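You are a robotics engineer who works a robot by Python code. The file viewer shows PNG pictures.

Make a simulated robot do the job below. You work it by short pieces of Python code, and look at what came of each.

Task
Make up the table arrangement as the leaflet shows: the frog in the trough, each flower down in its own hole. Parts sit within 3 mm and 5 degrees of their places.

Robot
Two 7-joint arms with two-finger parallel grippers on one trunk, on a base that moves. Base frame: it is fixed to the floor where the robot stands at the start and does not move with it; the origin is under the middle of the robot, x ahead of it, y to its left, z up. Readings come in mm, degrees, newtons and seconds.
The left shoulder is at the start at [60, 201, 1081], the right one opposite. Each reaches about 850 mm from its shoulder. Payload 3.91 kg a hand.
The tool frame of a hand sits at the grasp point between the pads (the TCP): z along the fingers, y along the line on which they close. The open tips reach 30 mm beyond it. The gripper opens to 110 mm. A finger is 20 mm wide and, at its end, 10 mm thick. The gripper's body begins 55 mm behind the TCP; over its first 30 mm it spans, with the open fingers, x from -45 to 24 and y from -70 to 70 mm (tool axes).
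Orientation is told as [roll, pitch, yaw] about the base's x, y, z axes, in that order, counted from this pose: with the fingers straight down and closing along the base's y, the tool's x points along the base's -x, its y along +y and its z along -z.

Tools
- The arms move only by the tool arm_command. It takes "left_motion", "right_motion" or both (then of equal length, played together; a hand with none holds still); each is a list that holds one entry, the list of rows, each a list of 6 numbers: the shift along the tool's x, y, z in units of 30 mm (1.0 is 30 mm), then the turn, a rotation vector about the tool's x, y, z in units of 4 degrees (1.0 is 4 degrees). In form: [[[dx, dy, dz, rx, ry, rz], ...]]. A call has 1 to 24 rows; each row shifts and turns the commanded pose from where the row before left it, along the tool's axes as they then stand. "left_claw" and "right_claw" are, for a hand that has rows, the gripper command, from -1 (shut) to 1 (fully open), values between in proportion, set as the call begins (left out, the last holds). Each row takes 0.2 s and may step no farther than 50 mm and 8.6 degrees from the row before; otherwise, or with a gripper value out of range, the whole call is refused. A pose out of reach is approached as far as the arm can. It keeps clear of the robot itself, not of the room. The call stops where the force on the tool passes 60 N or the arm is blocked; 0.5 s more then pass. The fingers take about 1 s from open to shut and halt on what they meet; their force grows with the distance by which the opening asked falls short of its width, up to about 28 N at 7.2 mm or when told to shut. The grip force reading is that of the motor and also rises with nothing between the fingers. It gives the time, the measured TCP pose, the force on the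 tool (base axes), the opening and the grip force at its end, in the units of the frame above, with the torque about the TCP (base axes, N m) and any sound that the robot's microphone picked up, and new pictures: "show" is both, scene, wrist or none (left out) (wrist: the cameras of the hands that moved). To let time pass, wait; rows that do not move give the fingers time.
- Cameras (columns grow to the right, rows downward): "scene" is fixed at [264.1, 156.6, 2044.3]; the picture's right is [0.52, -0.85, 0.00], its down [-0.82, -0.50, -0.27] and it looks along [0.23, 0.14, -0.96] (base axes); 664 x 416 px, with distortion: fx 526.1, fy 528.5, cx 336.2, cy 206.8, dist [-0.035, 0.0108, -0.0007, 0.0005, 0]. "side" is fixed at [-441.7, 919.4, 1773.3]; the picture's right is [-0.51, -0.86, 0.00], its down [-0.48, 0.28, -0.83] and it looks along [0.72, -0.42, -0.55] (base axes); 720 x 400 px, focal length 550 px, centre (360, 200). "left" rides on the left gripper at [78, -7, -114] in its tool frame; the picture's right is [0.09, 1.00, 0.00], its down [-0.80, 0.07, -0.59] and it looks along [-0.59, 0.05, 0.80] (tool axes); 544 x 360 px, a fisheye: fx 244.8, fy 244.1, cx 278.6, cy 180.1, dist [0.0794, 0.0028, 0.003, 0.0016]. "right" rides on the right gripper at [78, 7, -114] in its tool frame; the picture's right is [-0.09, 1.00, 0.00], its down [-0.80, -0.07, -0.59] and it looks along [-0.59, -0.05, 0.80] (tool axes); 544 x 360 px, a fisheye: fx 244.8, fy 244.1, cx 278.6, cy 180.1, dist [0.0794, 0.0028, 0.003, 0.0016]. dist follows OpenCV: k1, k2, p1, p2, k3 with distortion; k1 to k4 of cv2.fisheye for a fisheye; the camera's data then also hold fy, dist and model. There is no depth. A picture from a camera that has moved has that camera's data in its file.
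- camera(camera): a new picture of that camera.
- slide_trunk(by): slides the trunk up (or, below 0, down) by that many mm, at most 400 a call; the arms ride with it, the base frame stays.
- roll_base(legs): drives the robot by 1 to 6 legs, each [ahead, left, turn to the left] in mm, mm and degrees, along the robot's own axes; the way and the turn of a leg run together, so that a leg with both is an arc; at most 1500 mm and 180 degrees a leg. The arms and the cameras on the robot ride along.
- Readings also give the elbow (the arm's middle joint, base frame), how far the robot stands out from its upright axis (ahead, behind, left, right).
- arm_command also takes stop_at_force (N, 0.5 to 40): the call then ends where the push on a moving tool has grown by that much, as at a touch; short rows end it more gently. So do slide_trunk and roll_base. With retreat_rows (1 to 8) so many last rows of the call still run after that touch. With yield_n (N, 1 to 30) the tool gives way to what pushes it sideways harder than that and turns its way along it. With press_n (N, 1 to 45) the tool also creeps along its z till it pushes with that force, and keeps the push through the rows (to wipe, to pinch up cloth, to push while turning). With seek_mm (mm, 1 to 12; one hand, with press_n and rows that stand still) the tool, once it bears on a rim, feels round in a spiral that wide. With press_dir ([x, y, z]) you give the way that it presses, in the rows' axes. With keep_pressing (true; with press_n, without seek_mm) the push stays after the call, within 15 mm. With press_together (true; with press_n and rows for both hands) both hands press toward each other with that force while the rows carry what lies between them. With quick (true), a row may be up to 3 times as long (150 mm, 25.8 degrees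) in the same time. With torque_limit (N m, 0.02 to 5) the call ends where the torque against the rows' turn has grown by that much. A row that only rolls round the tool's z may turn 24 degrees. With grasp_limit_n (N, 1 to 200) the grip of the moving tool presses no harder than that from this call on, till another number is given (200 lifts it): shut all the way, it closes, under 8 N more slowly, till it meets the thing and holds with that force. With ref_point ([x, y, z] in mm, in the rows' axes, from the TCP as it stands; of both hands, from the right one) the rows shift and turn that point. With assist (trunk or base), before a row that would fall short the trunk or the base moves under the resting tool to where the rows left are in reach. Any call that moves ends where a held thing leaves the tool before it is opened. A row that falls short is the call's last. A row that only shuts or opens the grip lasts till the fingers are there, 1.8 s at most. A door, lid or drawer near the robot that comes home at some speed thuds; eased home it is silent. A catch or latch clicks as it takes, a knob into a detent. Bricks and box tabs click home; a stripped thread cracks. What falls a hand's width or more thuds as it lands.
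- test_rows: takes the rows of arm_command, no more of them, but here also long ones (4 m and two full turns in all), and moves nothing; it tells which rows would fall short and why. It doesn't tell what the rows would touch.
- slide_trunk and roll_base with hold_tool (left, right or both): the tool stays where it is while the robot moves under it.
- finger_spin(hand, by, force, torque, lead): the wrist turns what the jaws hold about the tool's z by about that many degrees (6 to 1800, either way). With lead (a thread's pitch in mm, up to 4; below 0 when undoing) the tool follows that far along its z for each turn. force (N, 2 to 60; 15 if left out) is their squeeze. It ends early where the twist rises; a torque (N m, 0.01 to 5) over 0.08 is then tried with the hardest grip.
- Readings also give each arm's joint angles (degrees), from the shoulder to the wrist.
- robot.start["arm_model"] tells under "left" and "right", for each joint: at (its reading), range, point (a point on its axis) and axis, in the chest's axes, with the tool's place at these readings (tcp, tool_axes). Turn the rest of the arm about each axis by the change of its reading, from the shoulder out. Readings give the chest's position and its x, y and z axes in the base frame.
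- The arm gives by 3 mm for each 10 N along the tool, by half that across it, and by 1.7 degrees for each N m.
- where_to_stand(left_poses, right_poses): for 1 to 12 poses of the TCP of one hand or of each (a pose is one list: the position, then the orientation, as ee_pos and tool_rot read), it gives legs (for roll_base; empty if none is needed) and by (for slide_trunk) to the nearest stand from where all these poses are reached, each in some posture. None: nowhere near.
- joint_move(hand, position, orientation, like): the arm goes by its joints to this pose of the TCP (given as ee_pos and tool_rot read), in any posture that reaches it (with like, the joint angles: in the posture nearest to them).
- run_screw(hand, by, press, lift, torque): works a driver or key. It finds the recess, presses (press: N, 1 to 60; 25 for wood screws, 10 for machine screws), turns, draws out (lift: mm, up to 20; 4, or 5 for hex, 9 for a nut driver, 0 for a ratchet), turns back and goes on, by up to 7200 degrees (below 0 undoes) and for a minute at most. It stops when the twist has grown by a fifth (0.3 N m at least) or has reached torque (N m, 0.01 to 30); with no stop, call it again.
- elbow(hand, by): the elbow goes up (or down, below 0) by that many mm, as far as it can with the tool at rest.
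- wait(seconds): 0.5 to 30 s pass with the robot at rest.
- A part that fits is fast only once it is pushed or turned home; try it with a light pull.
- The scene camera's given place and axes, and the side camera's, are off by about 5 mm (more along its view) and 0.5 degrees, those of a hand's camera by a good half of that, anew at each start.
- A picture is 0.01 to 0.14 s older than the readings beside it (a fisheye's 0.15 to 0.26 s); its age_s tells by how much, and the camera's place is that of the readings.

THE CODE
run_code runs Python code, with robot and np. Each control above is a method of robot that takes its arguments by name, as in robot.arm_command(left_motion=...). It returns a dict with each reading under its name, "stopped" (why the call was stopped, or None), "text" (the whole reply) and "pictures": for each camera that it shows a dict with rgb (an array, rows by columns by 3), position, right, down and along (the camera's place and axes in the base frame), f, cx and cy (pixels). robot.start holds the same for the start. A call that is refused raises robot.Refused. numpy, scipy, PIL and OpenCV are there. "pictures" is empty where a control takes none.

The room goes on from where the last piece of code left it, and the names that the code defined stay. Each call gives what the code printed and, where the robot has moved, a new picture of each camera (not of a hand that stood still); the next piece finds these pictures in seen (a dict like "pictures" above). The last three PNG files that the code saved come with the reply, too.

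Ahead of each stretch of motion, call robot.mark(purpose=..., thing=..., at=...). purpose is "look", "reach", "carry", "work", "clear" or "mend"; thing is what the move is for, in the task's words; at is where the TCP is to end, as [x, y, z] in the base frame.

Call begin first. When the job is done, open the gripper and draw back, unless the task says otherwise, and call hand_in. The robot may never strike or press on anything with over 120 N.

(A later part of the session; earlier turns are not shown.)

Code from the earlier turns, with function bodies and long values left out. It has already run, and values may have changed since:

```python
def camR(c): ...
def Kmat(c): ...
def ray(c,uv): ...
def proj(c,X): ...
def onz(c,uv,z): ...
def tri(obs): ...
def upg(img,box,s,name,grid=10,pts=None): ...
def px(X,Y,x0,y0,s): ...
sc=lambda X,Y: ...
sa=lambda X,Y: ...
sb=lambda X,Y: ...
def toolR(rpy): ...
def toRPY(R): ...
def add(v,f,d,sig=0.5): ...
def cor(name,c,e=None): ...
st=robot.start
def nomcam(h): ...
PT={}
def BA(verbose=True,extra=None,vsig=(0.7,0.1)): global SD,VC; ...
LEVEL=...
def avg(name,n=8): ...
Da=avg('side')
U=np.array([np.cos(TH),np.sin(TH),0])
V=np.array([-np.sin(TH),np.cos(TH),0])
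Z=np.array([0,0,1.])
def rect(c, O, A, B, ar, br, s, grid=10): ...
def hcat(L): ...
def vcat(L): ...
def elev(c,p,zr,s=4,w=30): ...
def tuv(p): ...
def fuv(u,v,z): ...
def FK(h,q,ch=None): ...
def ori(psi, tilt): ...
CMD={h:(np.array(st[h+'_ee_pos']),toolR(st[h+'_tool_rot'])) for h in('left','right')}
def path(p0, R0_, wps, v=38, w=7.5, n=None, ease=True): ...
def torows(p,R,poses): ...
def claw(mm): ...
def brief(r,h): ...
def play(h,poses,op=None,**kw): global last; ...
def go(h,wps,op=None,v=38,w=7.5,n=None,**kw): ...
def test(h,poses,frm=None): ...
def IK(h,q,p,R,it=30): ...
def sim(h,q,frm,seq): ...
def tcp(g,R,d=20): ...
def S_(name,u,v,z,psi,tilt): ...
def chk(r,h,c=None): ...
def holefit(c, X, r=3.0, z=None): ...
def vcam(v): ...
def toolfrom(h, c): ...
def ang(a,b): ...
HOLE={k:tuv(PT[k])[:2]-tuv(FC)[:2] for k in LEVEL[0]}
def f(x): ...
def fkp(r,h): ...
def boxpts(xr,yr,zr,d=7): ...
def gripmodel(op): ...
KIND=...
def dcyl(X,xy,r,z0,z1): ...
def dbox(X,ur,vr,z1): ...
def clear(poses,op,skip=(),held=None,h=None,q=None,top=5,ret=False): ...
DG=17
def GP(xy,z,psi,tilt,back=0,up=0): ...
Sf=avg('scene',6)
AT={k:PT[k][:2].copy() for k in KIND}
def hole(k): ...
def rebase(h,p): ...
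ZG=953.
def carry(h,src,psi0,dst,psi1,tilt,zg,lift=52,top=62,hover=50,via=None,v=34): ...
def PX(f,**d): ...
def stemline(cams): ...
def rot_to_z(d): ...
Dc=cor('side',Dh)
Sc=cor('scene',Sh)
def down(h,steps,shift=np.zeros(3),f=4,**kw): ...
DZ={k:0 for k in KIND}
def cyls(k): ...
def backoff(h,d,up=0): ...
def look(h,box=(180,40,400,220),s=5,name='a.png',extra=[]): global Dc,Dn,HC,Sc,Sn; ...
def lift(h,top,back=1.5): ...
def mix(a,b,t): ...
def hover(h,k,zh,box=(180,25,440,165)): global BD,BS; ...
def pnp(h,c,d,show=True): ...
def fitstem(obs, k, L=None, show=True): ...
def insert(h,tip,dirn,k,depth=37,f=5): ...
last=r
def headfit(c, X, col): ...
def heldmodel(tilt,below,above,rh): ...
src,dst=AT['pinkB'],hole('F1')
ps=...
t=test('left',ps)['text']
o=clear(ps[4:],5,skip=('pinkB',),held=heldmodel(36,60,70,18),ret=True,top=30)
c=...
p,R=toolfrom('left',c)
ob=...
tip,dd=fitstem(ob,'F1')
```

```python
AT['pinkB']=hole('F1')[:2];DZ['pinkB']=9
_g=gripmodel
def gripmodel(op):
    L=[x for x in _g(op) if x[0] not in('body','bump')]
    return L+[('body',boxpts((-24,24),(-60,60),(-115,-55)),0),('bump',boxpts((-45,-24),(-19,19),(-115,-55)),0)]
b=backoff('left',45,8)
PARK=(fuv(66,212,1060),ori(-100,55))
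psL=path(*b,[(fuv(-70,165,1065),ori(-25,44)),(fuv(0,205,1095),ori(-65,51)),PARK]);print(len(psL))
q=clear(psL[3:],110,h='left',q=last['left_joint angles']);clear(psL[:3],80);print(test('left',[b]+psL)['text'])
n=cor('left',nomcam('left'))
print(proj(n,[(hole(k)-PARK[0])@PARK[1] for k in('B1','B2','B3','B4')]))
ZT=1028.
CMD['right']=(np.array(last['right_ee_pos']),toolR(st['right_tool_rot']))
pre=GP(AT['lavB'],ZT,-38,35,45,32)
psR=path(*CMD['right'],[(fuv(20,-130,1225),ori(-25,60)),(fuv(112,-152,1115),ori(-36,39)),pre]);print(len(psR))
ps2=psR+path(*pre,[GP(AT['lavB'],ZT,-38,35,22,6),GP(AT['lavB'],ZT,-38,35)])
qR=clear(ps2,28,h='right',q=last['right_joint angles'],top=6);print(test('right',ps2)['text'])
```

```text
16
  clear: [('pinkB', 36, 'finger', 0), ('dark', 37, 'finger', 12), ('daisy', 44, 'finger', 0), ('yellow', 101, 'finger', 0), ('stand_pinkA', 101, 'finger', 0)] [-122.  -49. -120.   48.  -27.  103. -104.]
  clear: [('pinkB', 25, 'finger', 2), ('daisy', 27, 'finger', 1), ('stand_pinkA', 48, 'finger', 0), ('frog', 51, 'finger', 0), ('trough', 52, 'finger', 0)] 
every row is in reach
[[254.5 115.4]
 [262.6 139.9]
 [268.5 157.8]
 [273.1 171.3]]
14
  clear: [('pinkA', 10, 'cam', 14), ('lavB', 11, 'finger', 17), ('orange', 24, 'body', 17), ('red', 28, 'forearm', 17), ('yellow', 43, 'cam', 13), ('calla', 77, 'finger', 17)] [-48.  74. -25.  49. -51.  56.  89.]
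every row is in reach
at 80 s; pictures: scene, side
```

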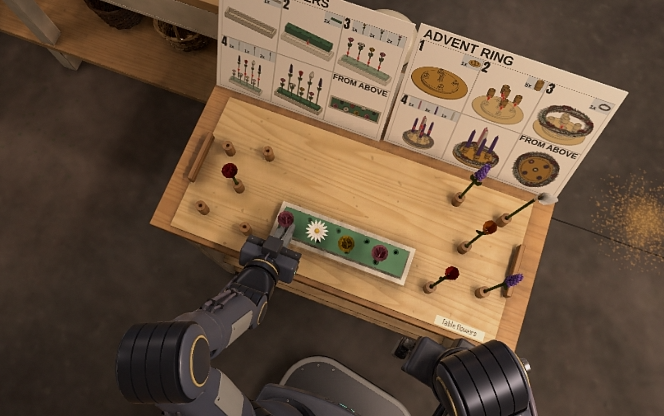

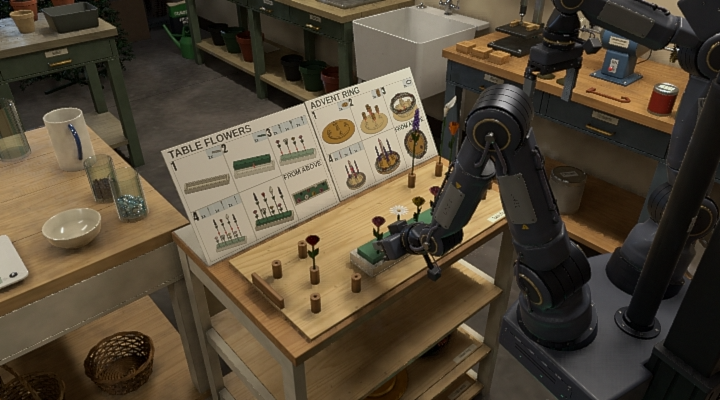

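```python
def qtraj(h,ps,q):
    for i,(p,R) in enumerate(ps):
        q,e=IK(h,q,p,R);pts=FK(h,q)[2]
        if i%2==1 or i==len(ps)-1: print(i,np.round(q),'%.3f'%e,np.round(tuv(pts[3])))
    return q
for wp in ([(fuv(-70,165,1065),ori(-25,44)),(fuv(0,205,1095),ori(-65,51)),PARK],
           [(fuv(-65,190,1060),ori(-12,40)),(fuv(20,230,1100),ori(-50,45)),PARK]):
    psL=path(*b,wp);qtraj('left',[b]+psL,last['left_joint angles']);clear(psL[2:],110);print(test('left',[b]+psL)['text'])
pre=GP(AT['lavB'],ZT,-38,35,38,30)
psR=path(*CMD['right'],[(fuv(30,-135,1225),ori(-25,60)),(fuv(122,-160,1115),ori(-36,39)),pre]);print(len(psR))
ps2=psR+path(*pre,[GP(AT['lavB'],ZT,-38,35)],v=15)
qR=clear(ps2,28,h='right',q=last['right_joint angles'],top=6);print(test('right',ps2)['text'])
```

```text
1 [  1.   1. -37. 146. -32. -28.  -3.] 0.000 [-380.  145. 1399.]
3 [   2.  -10.  -38.  133. -118.  -18.   70.] 0.000 [-445.  153. 1395.]
5 [  10.   -7.  -34.  120. -141.  -39.   84.] 0.000 [-426.  146. 1399.]
7 [  11.    2.  -37.  106. -143.  -57.   77.] 0.000 [-375.  146. 1398.]
9 [  13.   13.  -38.   91. -143.  -73.   70.] 0.000 [-313.  145. 1386.]
11 [  17.   22.  -36.   77. -144.  -85.   62.] 0.000 [-260.  148. 1363.]
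13 [  21.   32.  -33.   63. -146.  -95.   55.] 0.000 [-213.  154. 1330.]
15 [  23.   41.  -31.   50. -148. -102.   48.] 0.000 [-176.  158. 1293.]
16 [  23.   42.  -30.   48. -149. -104.   47.] 0.000 [-169.  159. 1286.]
  clear: [('daisy', 31, 'finger', 0), ('pinkB', 35, 'finger', 0), ('dark', 37, 'finger', 13), ('stand_pinkA', 84, 'finger', 0), ('yellow', 87, 'finger', 0)] 
every row is in reach
1 [  2.   1. -37. 145. -32. -28.  -2.] 0.000 [-381.  145. 1399.]
3 [  -3.  -11.  -45.  132. -113.  -16.   68.] 0.000 [-448.  159. 1392.]
5 [   6.   -5.  -43.  117. -132.  -38.   79.] 0.000 [-414.  148. 1399.]
7 [   8.    8.  -47.   99. -132.  -59.   74.] 0.000 [-338.  142. 1394.]
9 [  13.   19.  -45.   84. -131.  -76.   69.] 0.000 [-275.  142. 1373.]
11 [  16.   27.  -43.   72. -134.  -87.   63.] 0.000 [-237.  145. 1351.]
13 [  19.   34.  -40.   61. -137.  -96.   57.] 0.000 [-203.  149. 1324.]
15 [  20.   41.  -38.   51. -141. -103.   50.] 0.000 [-174.  150. 1296.]
17 [  20.   44.  -38.   48. -144. -105.   45.] 0.000 [-162.  148. 1284.]
  clear: [('pinkB', 14, 'finger', 0), ('dark', 32, 'finger', 3), ('daisy', 44, 'finger', 0), ('stand_pinkA', 91, 'finger', 0), ('frog', 94, 'finger', 0)] 
every row is in reach
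14
  clear: [('lavB', 11, 'finger', 17), ('pinkA', 17, 'cam', 13), ('orange', 24, 'body', 19), ('red', 28, 'forearm', 19), ('yellow', 48, 'cam', 13), ('calla', 77, 'finger', 19)] [-48.  74. -26.  49. -50.  56.  89.]
every row is in reach
at 80 s; pictures: scene, side
```

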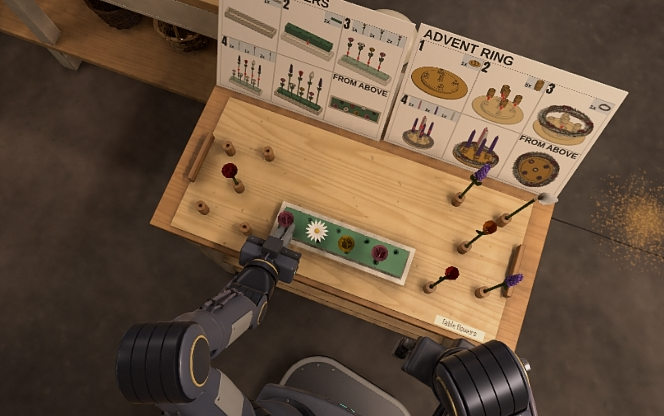

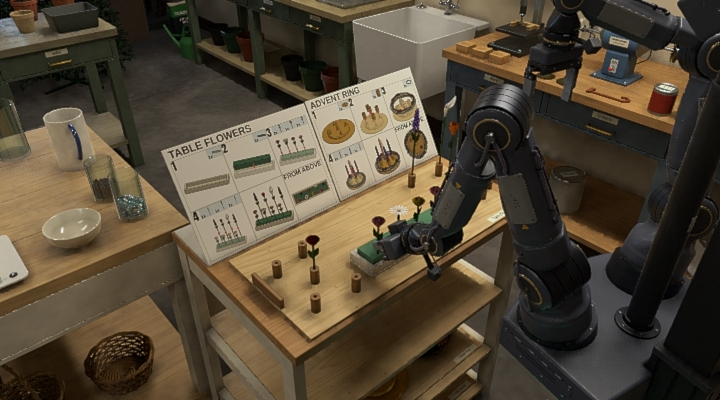

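```python
PARK=(fuv(-8,240,1062),ori(-86,50))
b=backoff('left',45,8)
psL=path(*b,[(fuv(-72,172,1065),ori(-22,42)),PARK],n=15);print(len(psL))
psR=path(*CMD['right'],[(fuv(30,-135,1225),ori(-25,60)),(fuv(122,-160,1115),ori(-36,39)),pre],n=len(psL));print(len(psR))
qtraj('left',[b]+psL,last['left_joint angles']);clear(psL[3:],110);clear(psL[:3],80)
print(proj(n,[(hole(k)-PARK[0])@PARK[1] for k in('B1','B2','B3','B4')]))
bo=path(*CMD['left'],[b],n=3)
t=robot.test_rows(left_motion=[torows(*CMD['left'],bo+psL)],right_motion=[torows(*CMD['right'],[CMD['right']]*3+psR)])['text'];print(t)
```

```text
15
15
1 [  1.   1. -37. 146. -33. -28.  -3.] 0.000 [-381.  145. 1399.]
3 [   4.  -11.  -37.  133. -119.  -19.   72.] 0.000 [-452.  152. 1394.]
5 [  10.   -7.  -38.  121. -135.  -39.   77.] 0.000 [-424.  146. 1400.]
7 [  12.    2.  -43.  110. -136.  -56.   67.] 0.000 [-372.  146. 1398.]
9 [  16.   12.  -44.   99. -136.  -71.   59.] 0.000 [-319.  148. 1387.]
11 [  19.   20.  -42.   87. -138.  -83.   52.] 0.000 [-273.  154. 1367.]
13 [  22.   27.  -40.   75. -141.  -93.   47.] 0.000 [-236.  160. 1344.]
15 [  23.   31.  -39.   69. -143.  -97.   44.] 0.000 [-220.  162. 1331.]
  clear: [('dark', 9, 'finger', 8), ('pinkB', 34, 'finger', 0), ('daisy', 50, 'finger', 0), ('stand_pinkA', 101, 'finger', 11), ('stand_dark', 103, 'finger', 10)] 
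  clear: [('pinkB', 23, 'finger', 2), ('daisy', 29, 'finger', 1), ('stand_pinkA', 48, 'finger', 0), ('frog', 51, 'finger', 0), ('trough', 53, 'finger', 0)] 
[[285.3 112.9]
 [278.4 132.8]
 [273.3 147.5]
 [269.6 158.7]]
every row is in reach
at 80 s; pictures: scene, side
```

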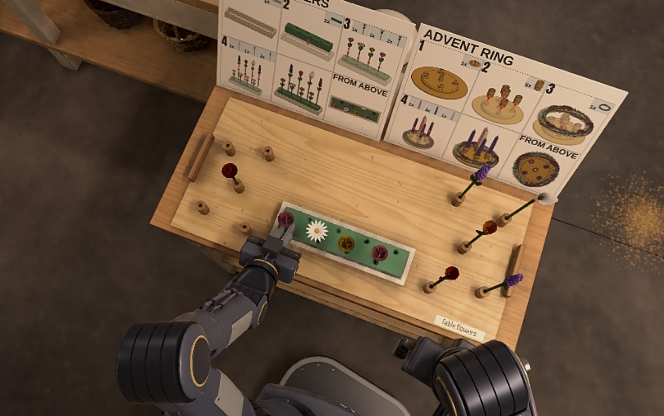

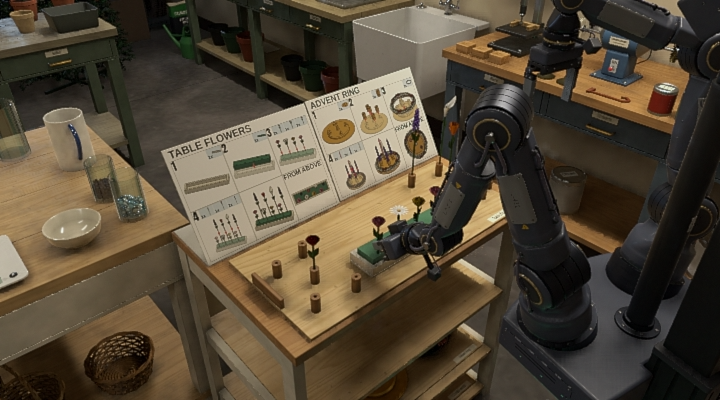

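```python
def play2(psL,psR,opL=None,opR=None,**kw):
    global last
    a=dict(left_motion=[torows(*CMD['left'],psL)],right_motion=[torows(*CMD['right'],psR)])
    if opL is not None:a['left_claw']=claw(opL)
    if opR is not None:a['right_claw']=claw(opR)
    r=robot.arm_command(**a,**kw);last=r;CMD['left']=psL[-1];CMD['right']=psR[-1]
    brief(r,'left');brief(r,'right')
    if r['stopped']:print(r['text'])
    return r
PARK=(fuv(-10,240,1076),ori(-86,50))
psL=path(*b,[(fuv(-75,172,1085),ori(-22,42)),PARK],n=15)
o=clear(psL[2:],84,ret=True);print(o,len(psL),len(psR))
if o[0][1][0]>20 and len(psL)==len(psR):
    robot.mark(purpose='clear',thing='pink flower',at=b[0].tolist())
    play('left',[CMD['left']],op=28)
    play('left',bo)
    robot.mark(purpose='reach',thing='lavender',at=GP(AT['lavB'],ZT,-38,35)[0].tolist())
    r=play2(psL+[psL[-1]]*2,psR+[psR[-1]]*2,84,28,show='both')
    LP=avg('left',4)
    look('right',(200,0,460,215))
    upg(LP['rgb'],(200,70,360,215),7,'b.png',pts=proj(cor('left',LP),[hole(k) for k in HOLE]+[PT[k] for k in LEVEL[3]]))
```

```text
[('dark', (np.float64(24.51723900762321), 'finger', 11)), ('pinkB', (np.float64(32.06341371040282), 'finger', 0)), ('daisy', (np.float64(47.27681126140947), 'finger', 0)), ('yellow', (np.float64(106.71698986426344), 'finger', 0)), ('stand_pinkA', (np.float64(108.46179224487948), 'finger', 0))] 15 15
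left t 80.5 stop None pos [407.4 355.4 974.7] uvz [-36.1 116.9 974.7] rot [0.2, -54.8, 10.4] F [-0.5, -0.4, -0.1] M [0.02, 0.03, 0.0] open 27.8 0.1
   q [0.1, 14.5, -34.1, 140.8, -22.3, -36.7, -2.7] elbow [-302.4  128.5 1391.1] chest [1.7, 1.6, 1081.0] meas-cmd [ 1.4  1.1 -0.5] [0.13, -0.08, -0.44]
left t 81.7 stop None pos [363.4 347.6 981.7] uvz [-80.8 117.7 981.7] rot [0.1, -54.9, 10.4] F [-0.5, -0.7, -0.2] M [0.01, 0.0, 0.02] open 27.8 0.1
   q [1.6, 6.7, -36.3, 148.2, -25.2, -37.1, -6.2] elbow [-344.2  140.9 1398.4] chest [1.2, 1.6, 1081.0] meas-cmd [ 1.6  1.9 -1.5] [0.09, -0.19, -0.52]
left t 86.5 stop None pos [ 410.5  483.4 1073.8] uvz [  -8.6  242.  1073.8] rot [-0.3, -40.2, -74.8] F [0.8, 0.0, -0.2] M [0.0, 0.01, 0.0] open 84.1 0.1
   q [-95.3, -60.8, -75.9, 69.2, -45.5, 103.3, -77.7] elbow [-317.6  352.  1139.4] chest [1.2, 2.4, 1082.8] meas-cmd [ 1.   2.2 -2.2] [-0.25, 0.17, 0.01]
right t 86.5 stop None pos [ 638.6   99.5 1067.4] uvz [ 142.  -178.4 1067.4] rot [-0.3, -55.1, -26.6] F [1.3, 0.3, 0.6] M [0.0, -0.04, -0.01] open 27.7 0.1
   q [-53.6, 69.2, -26.4, 55.0, -49.7, 58.2, 90.6] elbow [-259.7 -205.6 1281.2] chest [1.2, 2.4, 1082.8] meas-cmd [-1.2 -0.4 -0.4] [-0.2, -0.01, 0.15]
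{'lavB': [365.0, 64.0]}
at 87 s; pictures: scene, right, left, side, a.png, b.png
```

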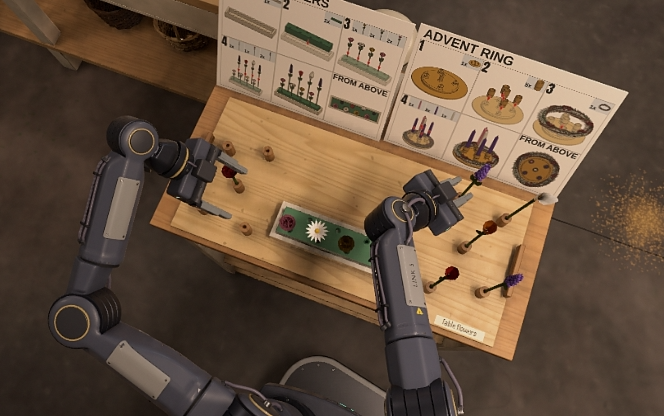

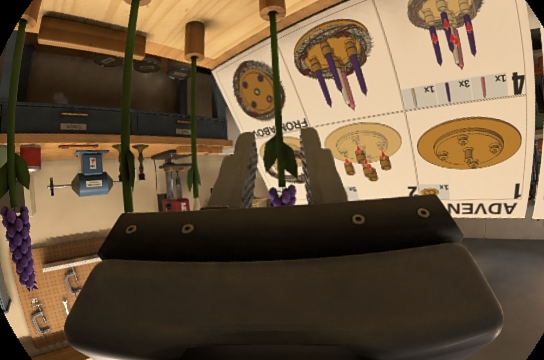

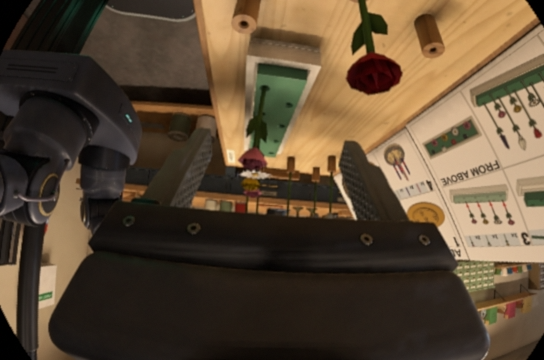

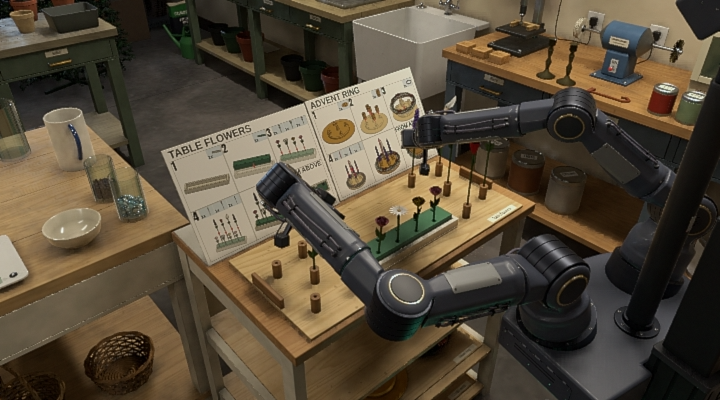

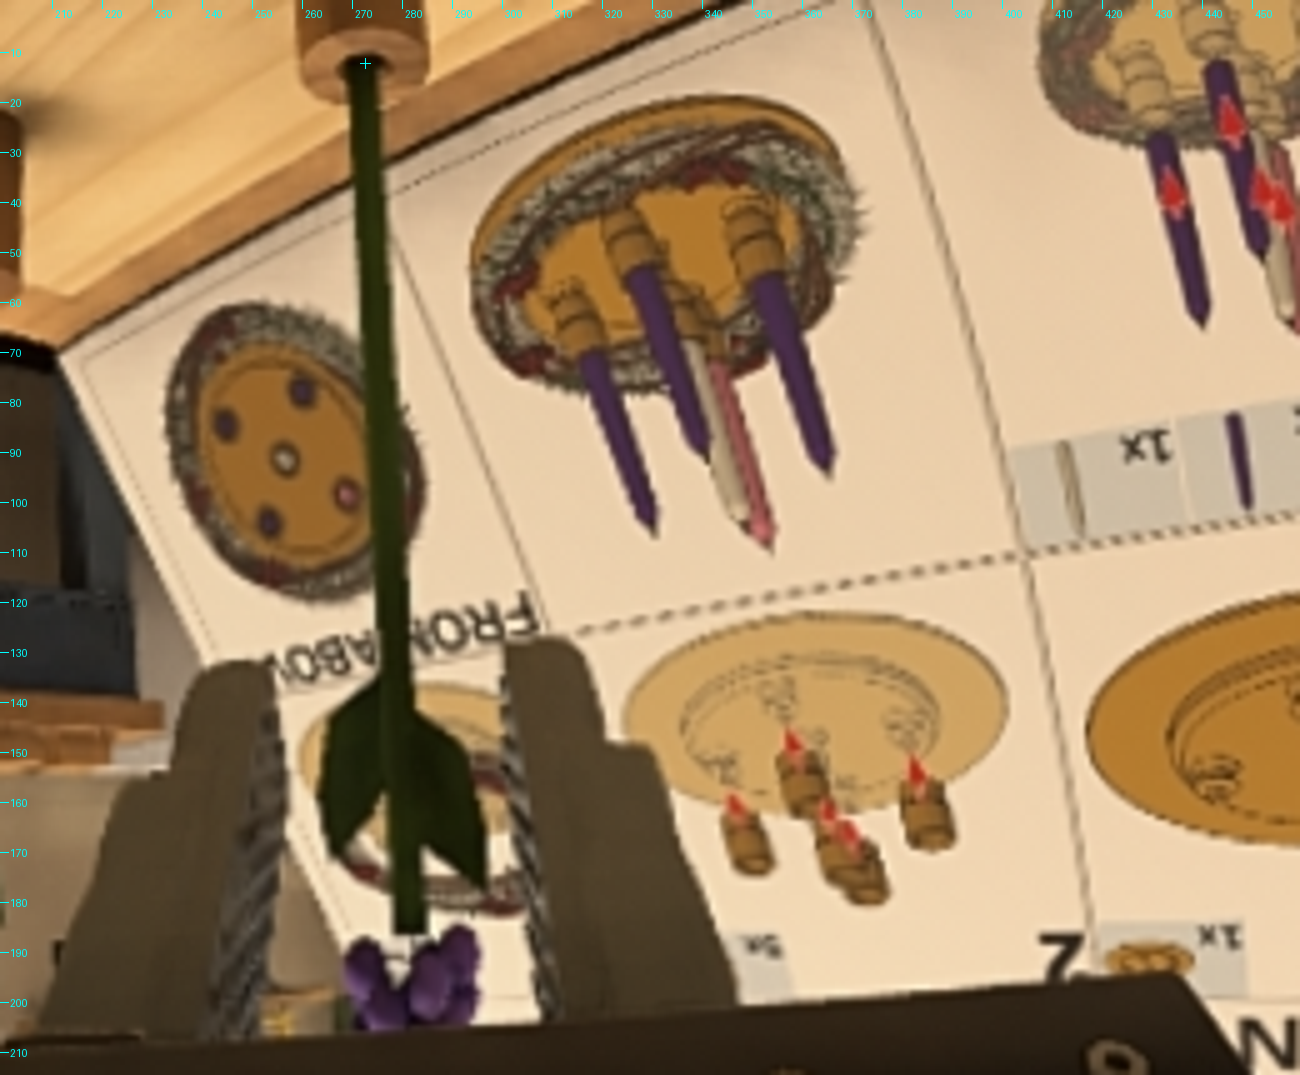

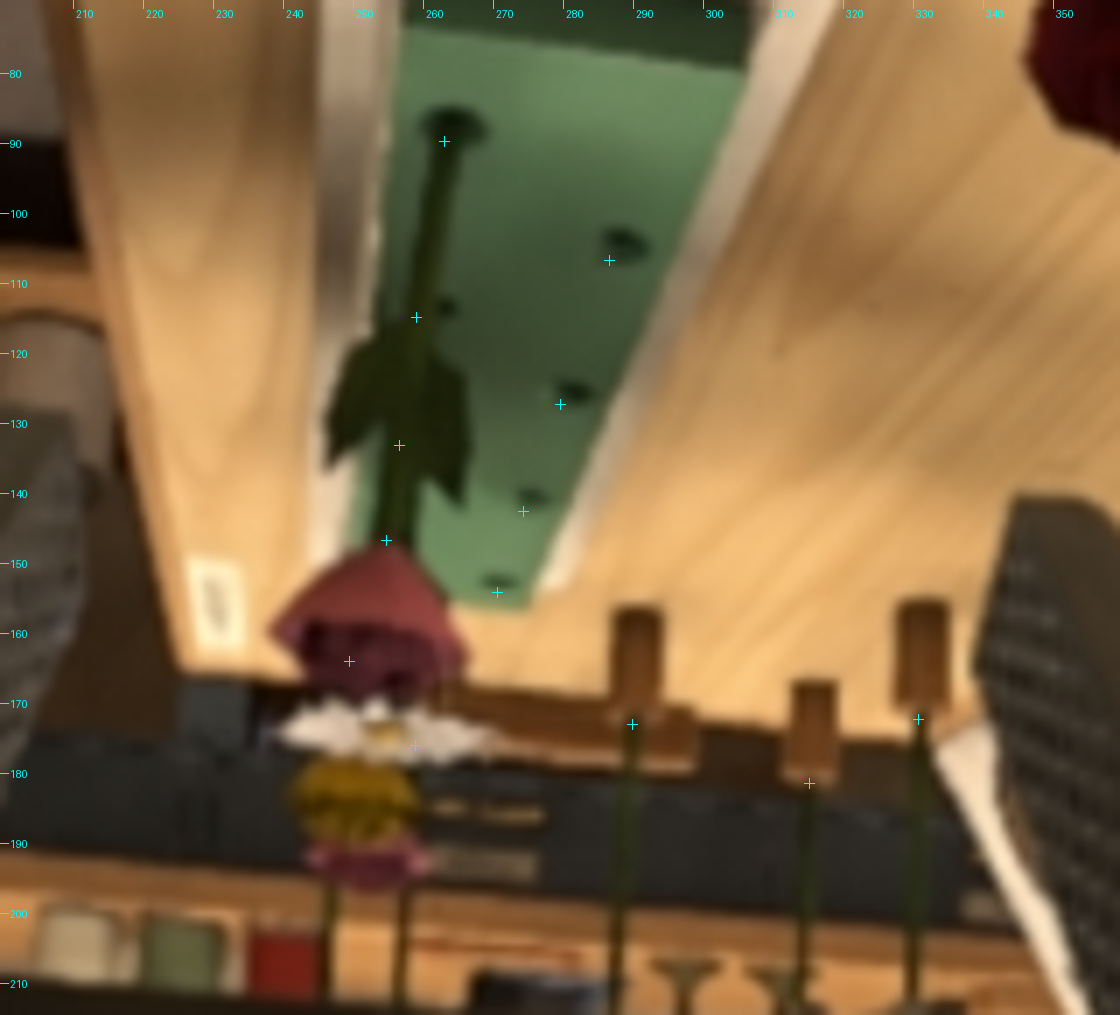

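```python
c=cor('right',HC)
upg(HC['rgb'],(110,0,310,120),6,'a.png',pts=proj(c,[PT[k] for k in LEVEL[3]]))
hcat([elev(Dc,hole(k),(915,1055),5,30) for k in('F1','F2','F3','F4')]).save('b.png')
cL=pnp('left',LP,PX((200,70,7),hF1=(454,128),hB1=(624,245),hB2=(572,392),hB3=(533,497),hB4=(498,582),orange=(635,715),calla=(811,777),lavB=(921,711)))
hcat([elev(Dc,PT['lavB'],(915,1160),4,30),elev(c,PT['lavB'],(915,1160),4,30),elev(cL,PT['lavB'],(915,1160),4,30),elev(cor('side',Da),PT['lavB'],(915,1160),4,30)]).save('c.png')
```

```text
pnp [-2.84, 1.8, 0.64, -0.15, 0.16, -0.15] res {'hF1': [0.5, -0.3], 'hB1': [-0.4, 0.2], 'hB2': [-0.5, 0.0], 'hB3': [-0.4, 0.4], 'hB4': [0.6, -0.1], 'orange': [-0.0, 0.1], 'calla': [0.1, -0.3], 'lavB': [0.2, 0.0]}
at 87 s; pictures: a.png, b.png, c.png
```

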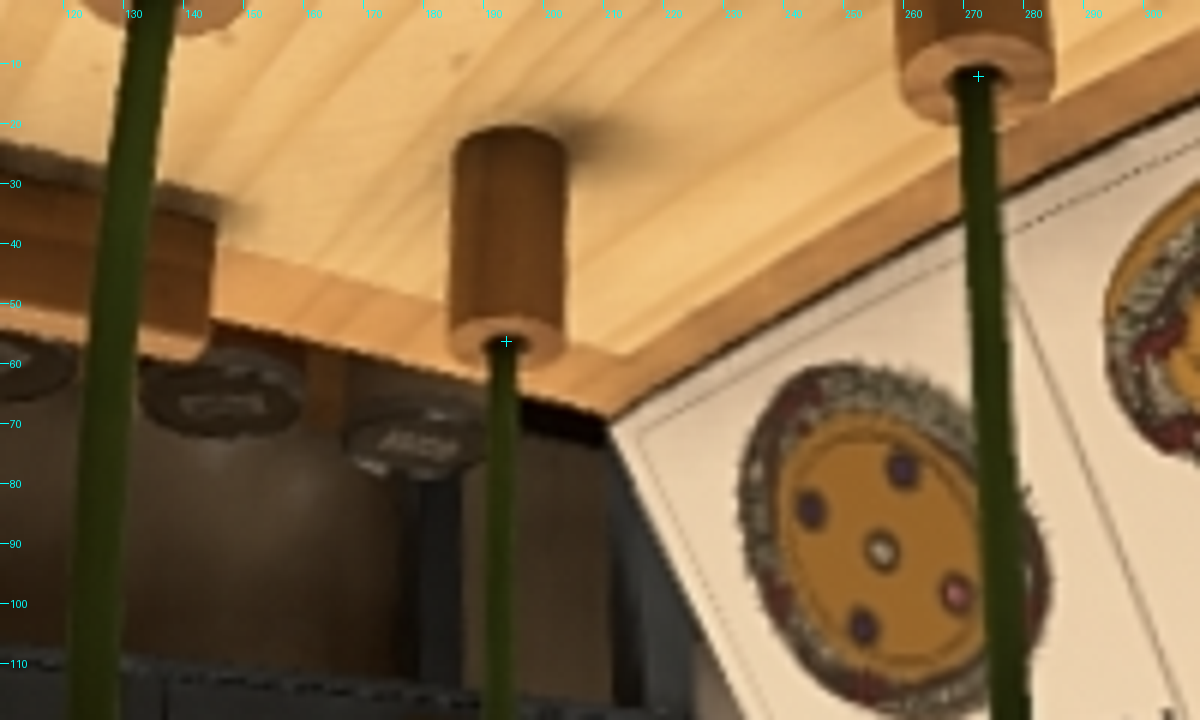

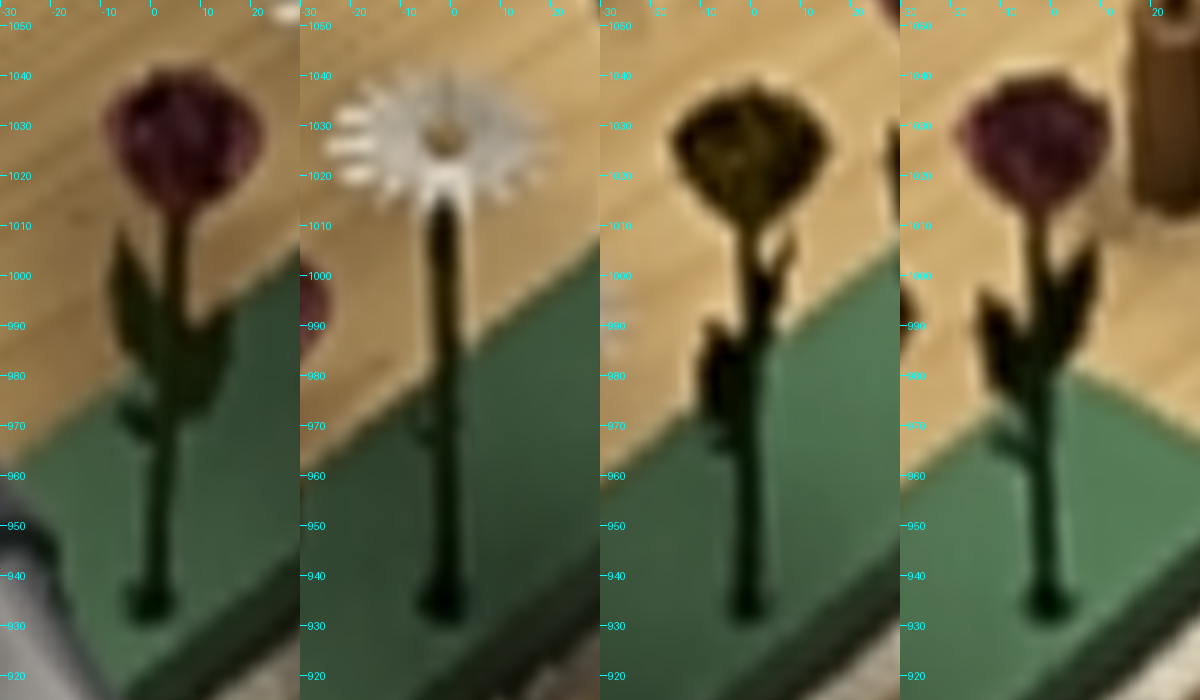

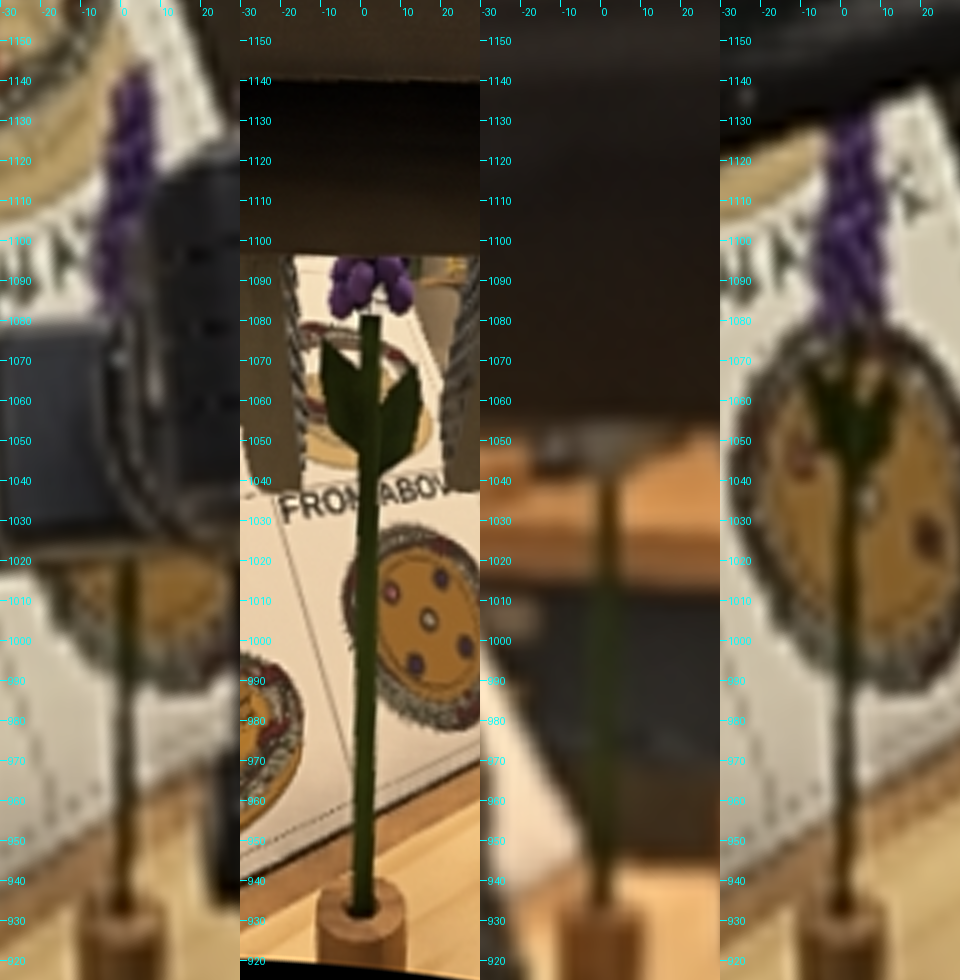

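```python
hcat([rect(Sc,np.r_[hole(k)[:2],1028],-V,U,(-28,28),(-28,28),6) for k in('F1','F2','F3')]).save('a.png')
hcat([elev(cL,hole('F1'),(915,1055),6,30),elev(Dc,hole('F1'),(915,1055),6,30)]).save('b.png')
c=pnp('right',HC,PX((110,0,6),lavB=(978,79),calla=(506,342)))
p,R=toolfrom('right',c);print('tool',p,np.round(toRPY(R),2).tolist(),'cmd',CMD['right'][0],toRPY(CMD['right'][1]),'stand in tool',(PT['lavB']-p)@R)
at=stemline([(c,(px(366,120,200,0,5),px(409,900,200,0,5))),(cL,(px(921,740,200,70,7),px(913,980,200,70,7)))])
for z in(932,1028,1080): print(tuv(at(z))-tuv(PT['lavB']),(at(z)-p)@R)
```

```text
pnp [0.02, -0.2, -0.39, -0.02, 0.05, -0.05] res {'lavB': [-0.0, -0.0], 'calla': [0.0, 0.0]}
tool [ 639.5   98.  1067.7] [-0.25, -55.3, -26.61] cmd [ 639.8   99.9 1067.8] [  0. -55. -27.] stand in tool [ 82.    2.  119.3]
[ 0.1 -0.5 -0.4] [ 82.1   1.7 119.8]
[-1.4 -1.  95.6] [ 3.7  0.2 64.5]
[ -2.1  -1.2 147.6] [-38.8  -0.6  34.5]
at 87 s; pictures: a.png, b.png
```

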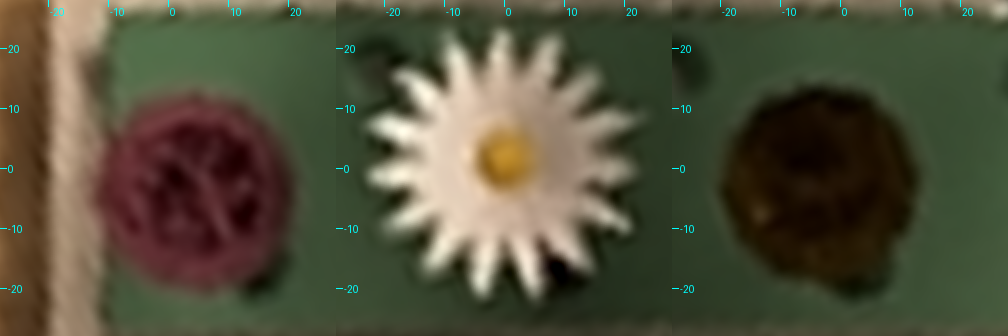

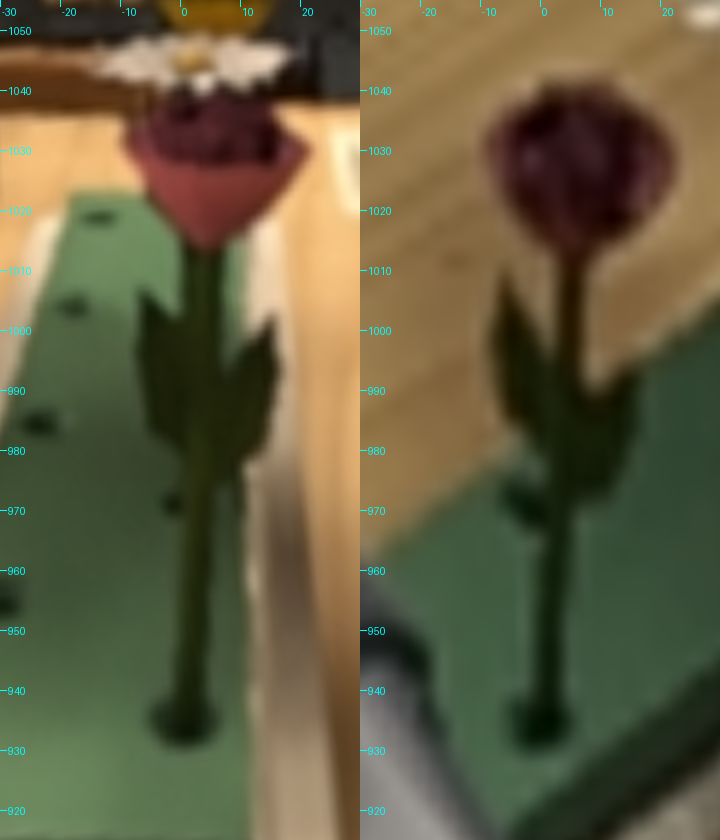

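```python
ZT=1027.
rebase('right',p)
xy=AT['lavB']+(-0.7*U-0.5*V)[:2]
go('right',[GP(xy,ZT,-38,35,16,8),GP(xy,ZT,-38,35)],v=16)
r=play('right',[CMD['right']],op=0,show='both')
look('right',(200,0,360,215))
LQ=avg('left',3)
cL=pnp('left',LQ,PX((200,70,7),hF1=(454,128),hB1=(624,245),hB2=(572,392),hB3=(533,497),hB4=(498,582),orange=(635,715),calla=(811,777),lavB=(921,711)))
hcat([elev(Dc,PT['lavB'],(915,1160),4,30),elev(cor('right',HC),PT['lavB'],(915,1160),4,30),elev(cL,PT['lavB'],(915,1160),4,30),elev(Sc,PT['lavB'],(915,1160),4,30),elev(cor('scene',Sf),PT['lavB'],(915,1160),4,30)]).save('b.png')
```

```text
right t 88.2 stop None pos [ 672.4   81.1 1039.9] uvz [ 171.7 -202.9 1039.9] rot [-0.4, -55.1, -26.6] F [-0.4, 0.7, -0.1] M [0.03, 0.04, 0.03] open 27.7 0.0
   q [-48.8, 73.3, -26.7, 50.6, -49.8, 55.2, 89.5] elbow [-237.1 -213.1 1260.1] chest [1.4, 2.3, 1082.7] meas-cmd [-0.7 -0.9  3.1] [-0.25, 0.01, 0.07]
right t 88.9 stop None pos [ 672.1   83.5 1038.5] uvz [ 171.9 -200.5 1038.5] rot [0.0, -55.1, -27.0] F [0.4, 1.4, 0.1] M [0.19, -0.09, 0.02] open 4.6 27.9
   q [-48.9, 73.2, -26.7, 50.7, -49.8, 55.1, 89.7] elbow [-237.9 -212.7 1256.2] chest [1.4, 2.6, 1082.7] meas-cmd [-1.   1.5  1.7] [-0.05, -0.09, -0.0]
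{'lavB': [341.0, 75.0]}
pnp [-2.89, 1.91, 0.8, -0.14, 0.14, -0.14] res {'hF1': [0.5, -0.3], 'hB1': [-0.4, 0.2], 'hB2': [-0.5, 0.0], 'hB3': [-0.4, 0.4], 'hB4': [0.6, -0.1], 'orange': [-0.0, 0.1], 'calla': [0.1, -0.3], 'lavB': [0.1, 0.0]}
at 89 s; pictures: scene, right, side, a.png, b.png
```

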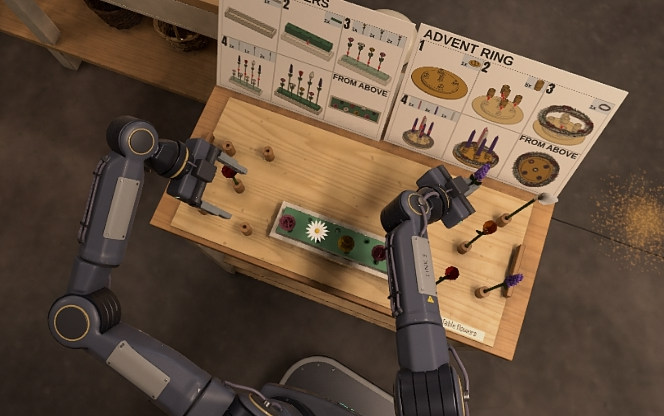

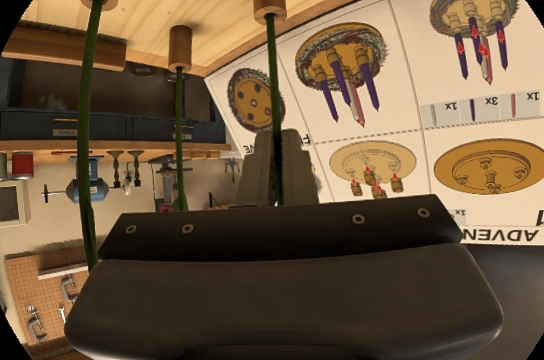

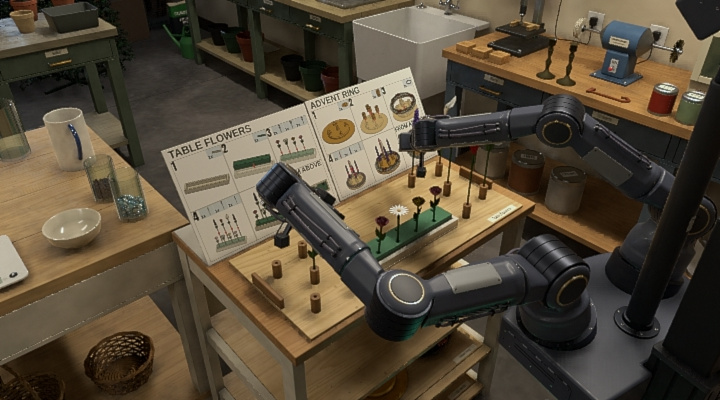

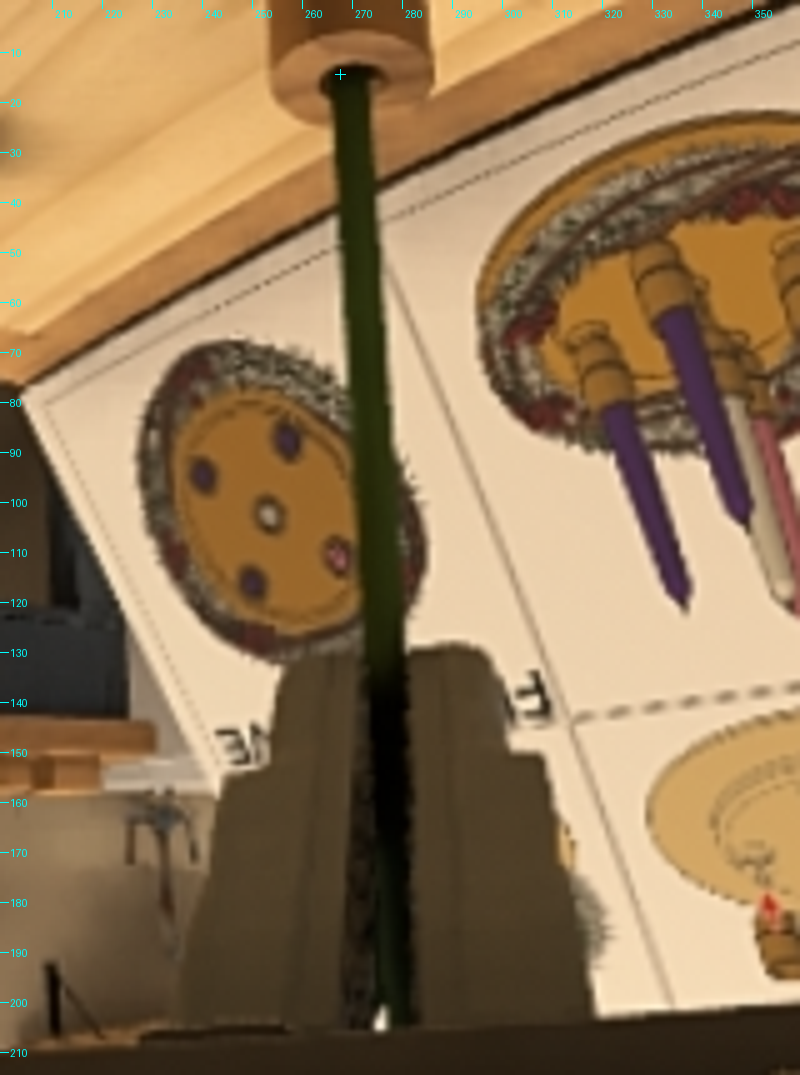

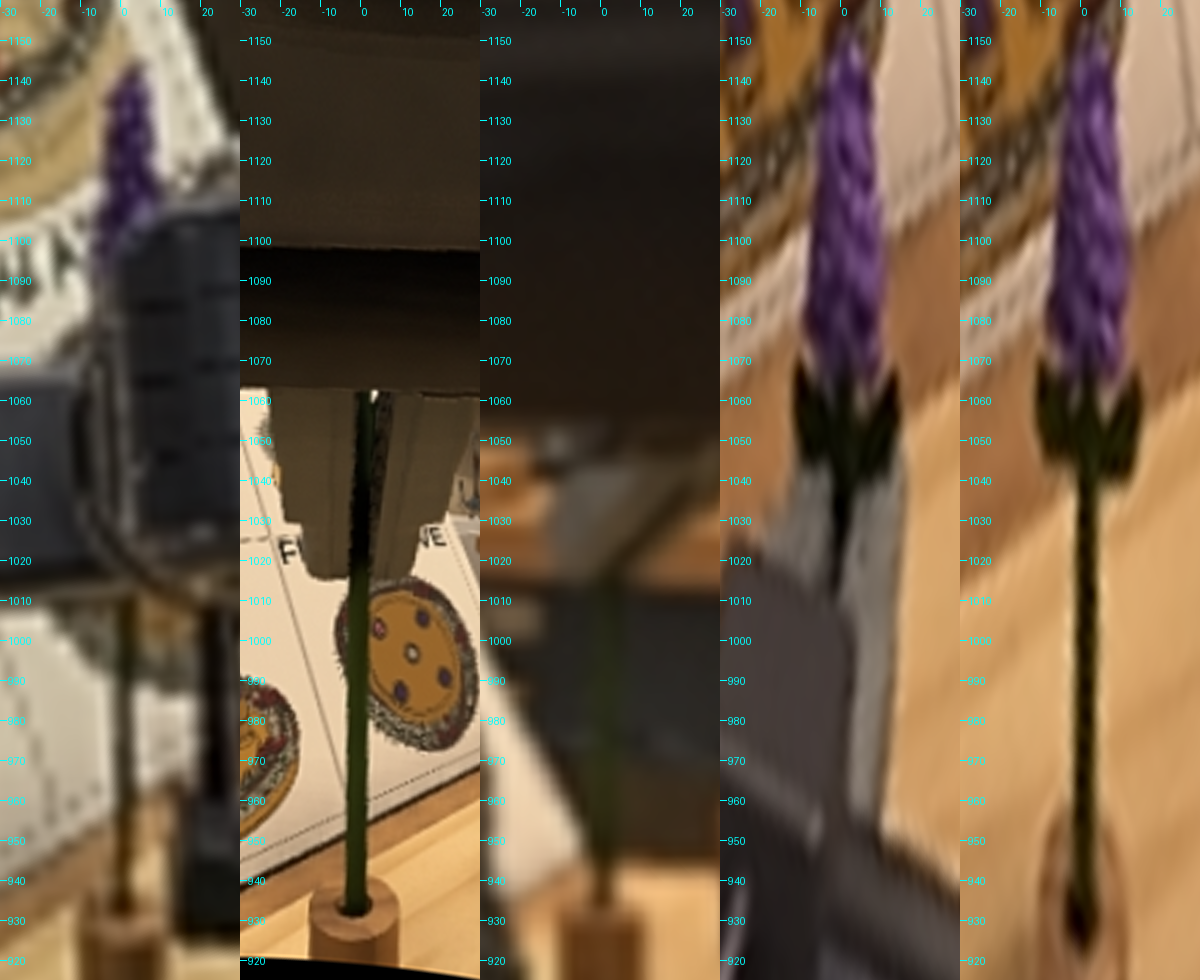

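```python
DZ.update(pinkA=11,pinkB=11,yellow=11,daisy=8)
AT['pinkB']=(hole('F1')-4.3*U-4.5*V)[:2]
src,dst=AT['lavB'],hole('B1');psi=15
ps=lift('right',56,0)
ps+=path(*ps[-1],[GP(fuv(160,-150,0),ZT+66,-30,35),GP(fuv(55,45,0),ZT+66,5,35),GP(dst,ZT+51,psi,35)],v=34)
hm=heldmodel(35,134,122,11)
print(len(ps));q=clear(ps,5,skip=('lavB',),held=hm[1:],h='right',q=last['right_joint angles'],top=5);t=test('right',ps)['text'];print(t)
clear(ps[5:],5,skip=('lavB',),held=hm)
clear([GP(dst,ZT+10,psi,35,b_,b_*.7) for b_ in (0,10,20,40)],20,skip=('lavB',))
o=clear(ps,5,skip=('lavB',),held=hm,ret=True,top=30)
if t=='every row is in reach' and min(d for k,(d,_,_) in o if k in KIND)>14:
    robot.mark(purpose='carry',thing='lavender',at=GP(dst,ZT+10,psi,35)[0].tolist())
    r=play('right',ps+[ps[-1]]*2,show='both')
    def hoverT(k):
        global LQ,BL,BD
        look('right',(180,0,440,140))
        H=hole(k);LQ=avg('left',4);c=cor('left',LQ)
        u,v=proj(c,H);BL=(int(u)-35,int(v)-25,int(u)+35,215)
        upg(LQ['rgb'],BL,8,'b.png');BL=(BL[0],BL[1],8)
        u,v=proj(Dc,H);BD=(int(u)-22,int(v)-100,int(u)+28,int(v)+10)
        upg(Dn['rgb'],BD,10,'c.png',pts=proj(Dc,[H+Z*z for z in(0,100,250)]));BD=(BD[0],BD[1],10)
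        print(BL,BD)
    hoverT('B1')
```

```text
17
  clear: [('orange', 23, 'body', 0), ('red', 30, 'forearm', 0), ('pinkB', 35, 'finger', 16), ('pinkA', 37, 'cam', 0), ('daisy', 38, 'finger', 16)] [-70.  61. -14.  71. -57.  31.  78.]
every row is in reach
  clear: [('frog', 9, 'stem', 11), ('stand_lavB', 20, 'stem', 0), ('trough', 22, 'stem', 11), ('daisy', 23, 'stem', 11), ('pinkB', 30, 'stem', 11)] 
  clear: [('pinkB', -1, 'finger', 0), ('daisy', 4, 'finger', 0), ('yellow', 23, 'body', 0), ('pinkA', 76, 'body', 0), ('frog', 87, 'finger', 0)] 
right t 92.9 stop None pos [ 453.9  327.3 1087.8] uvz [   4.2   80.5 1087.8] rot [-0.2, -54.8, 26.3] F [-0.3, 0.0, -0.6] M [0.01, -0.02, 0.01] open 4.6 28.0
   q [-70.8, 60.6, -14.3, 71.7, -57.4, 31.5, 77.7] elbow [-348.6 -182.  1334. ] chest [1.3, 3.6, 1080.2] meas-cmd [0.3 2.2 0. ] [-0.19, 0.13, 0.14]
{'pinkB': [1206.0, 268.0], 'dark': [1255.0, 88.0], 'yellow': [905.0, 252.0]}
(251, 81, 8) (356, 139, 10)
at 93 s; pictures: scene, right, side, a.png, b.png, c.png
```

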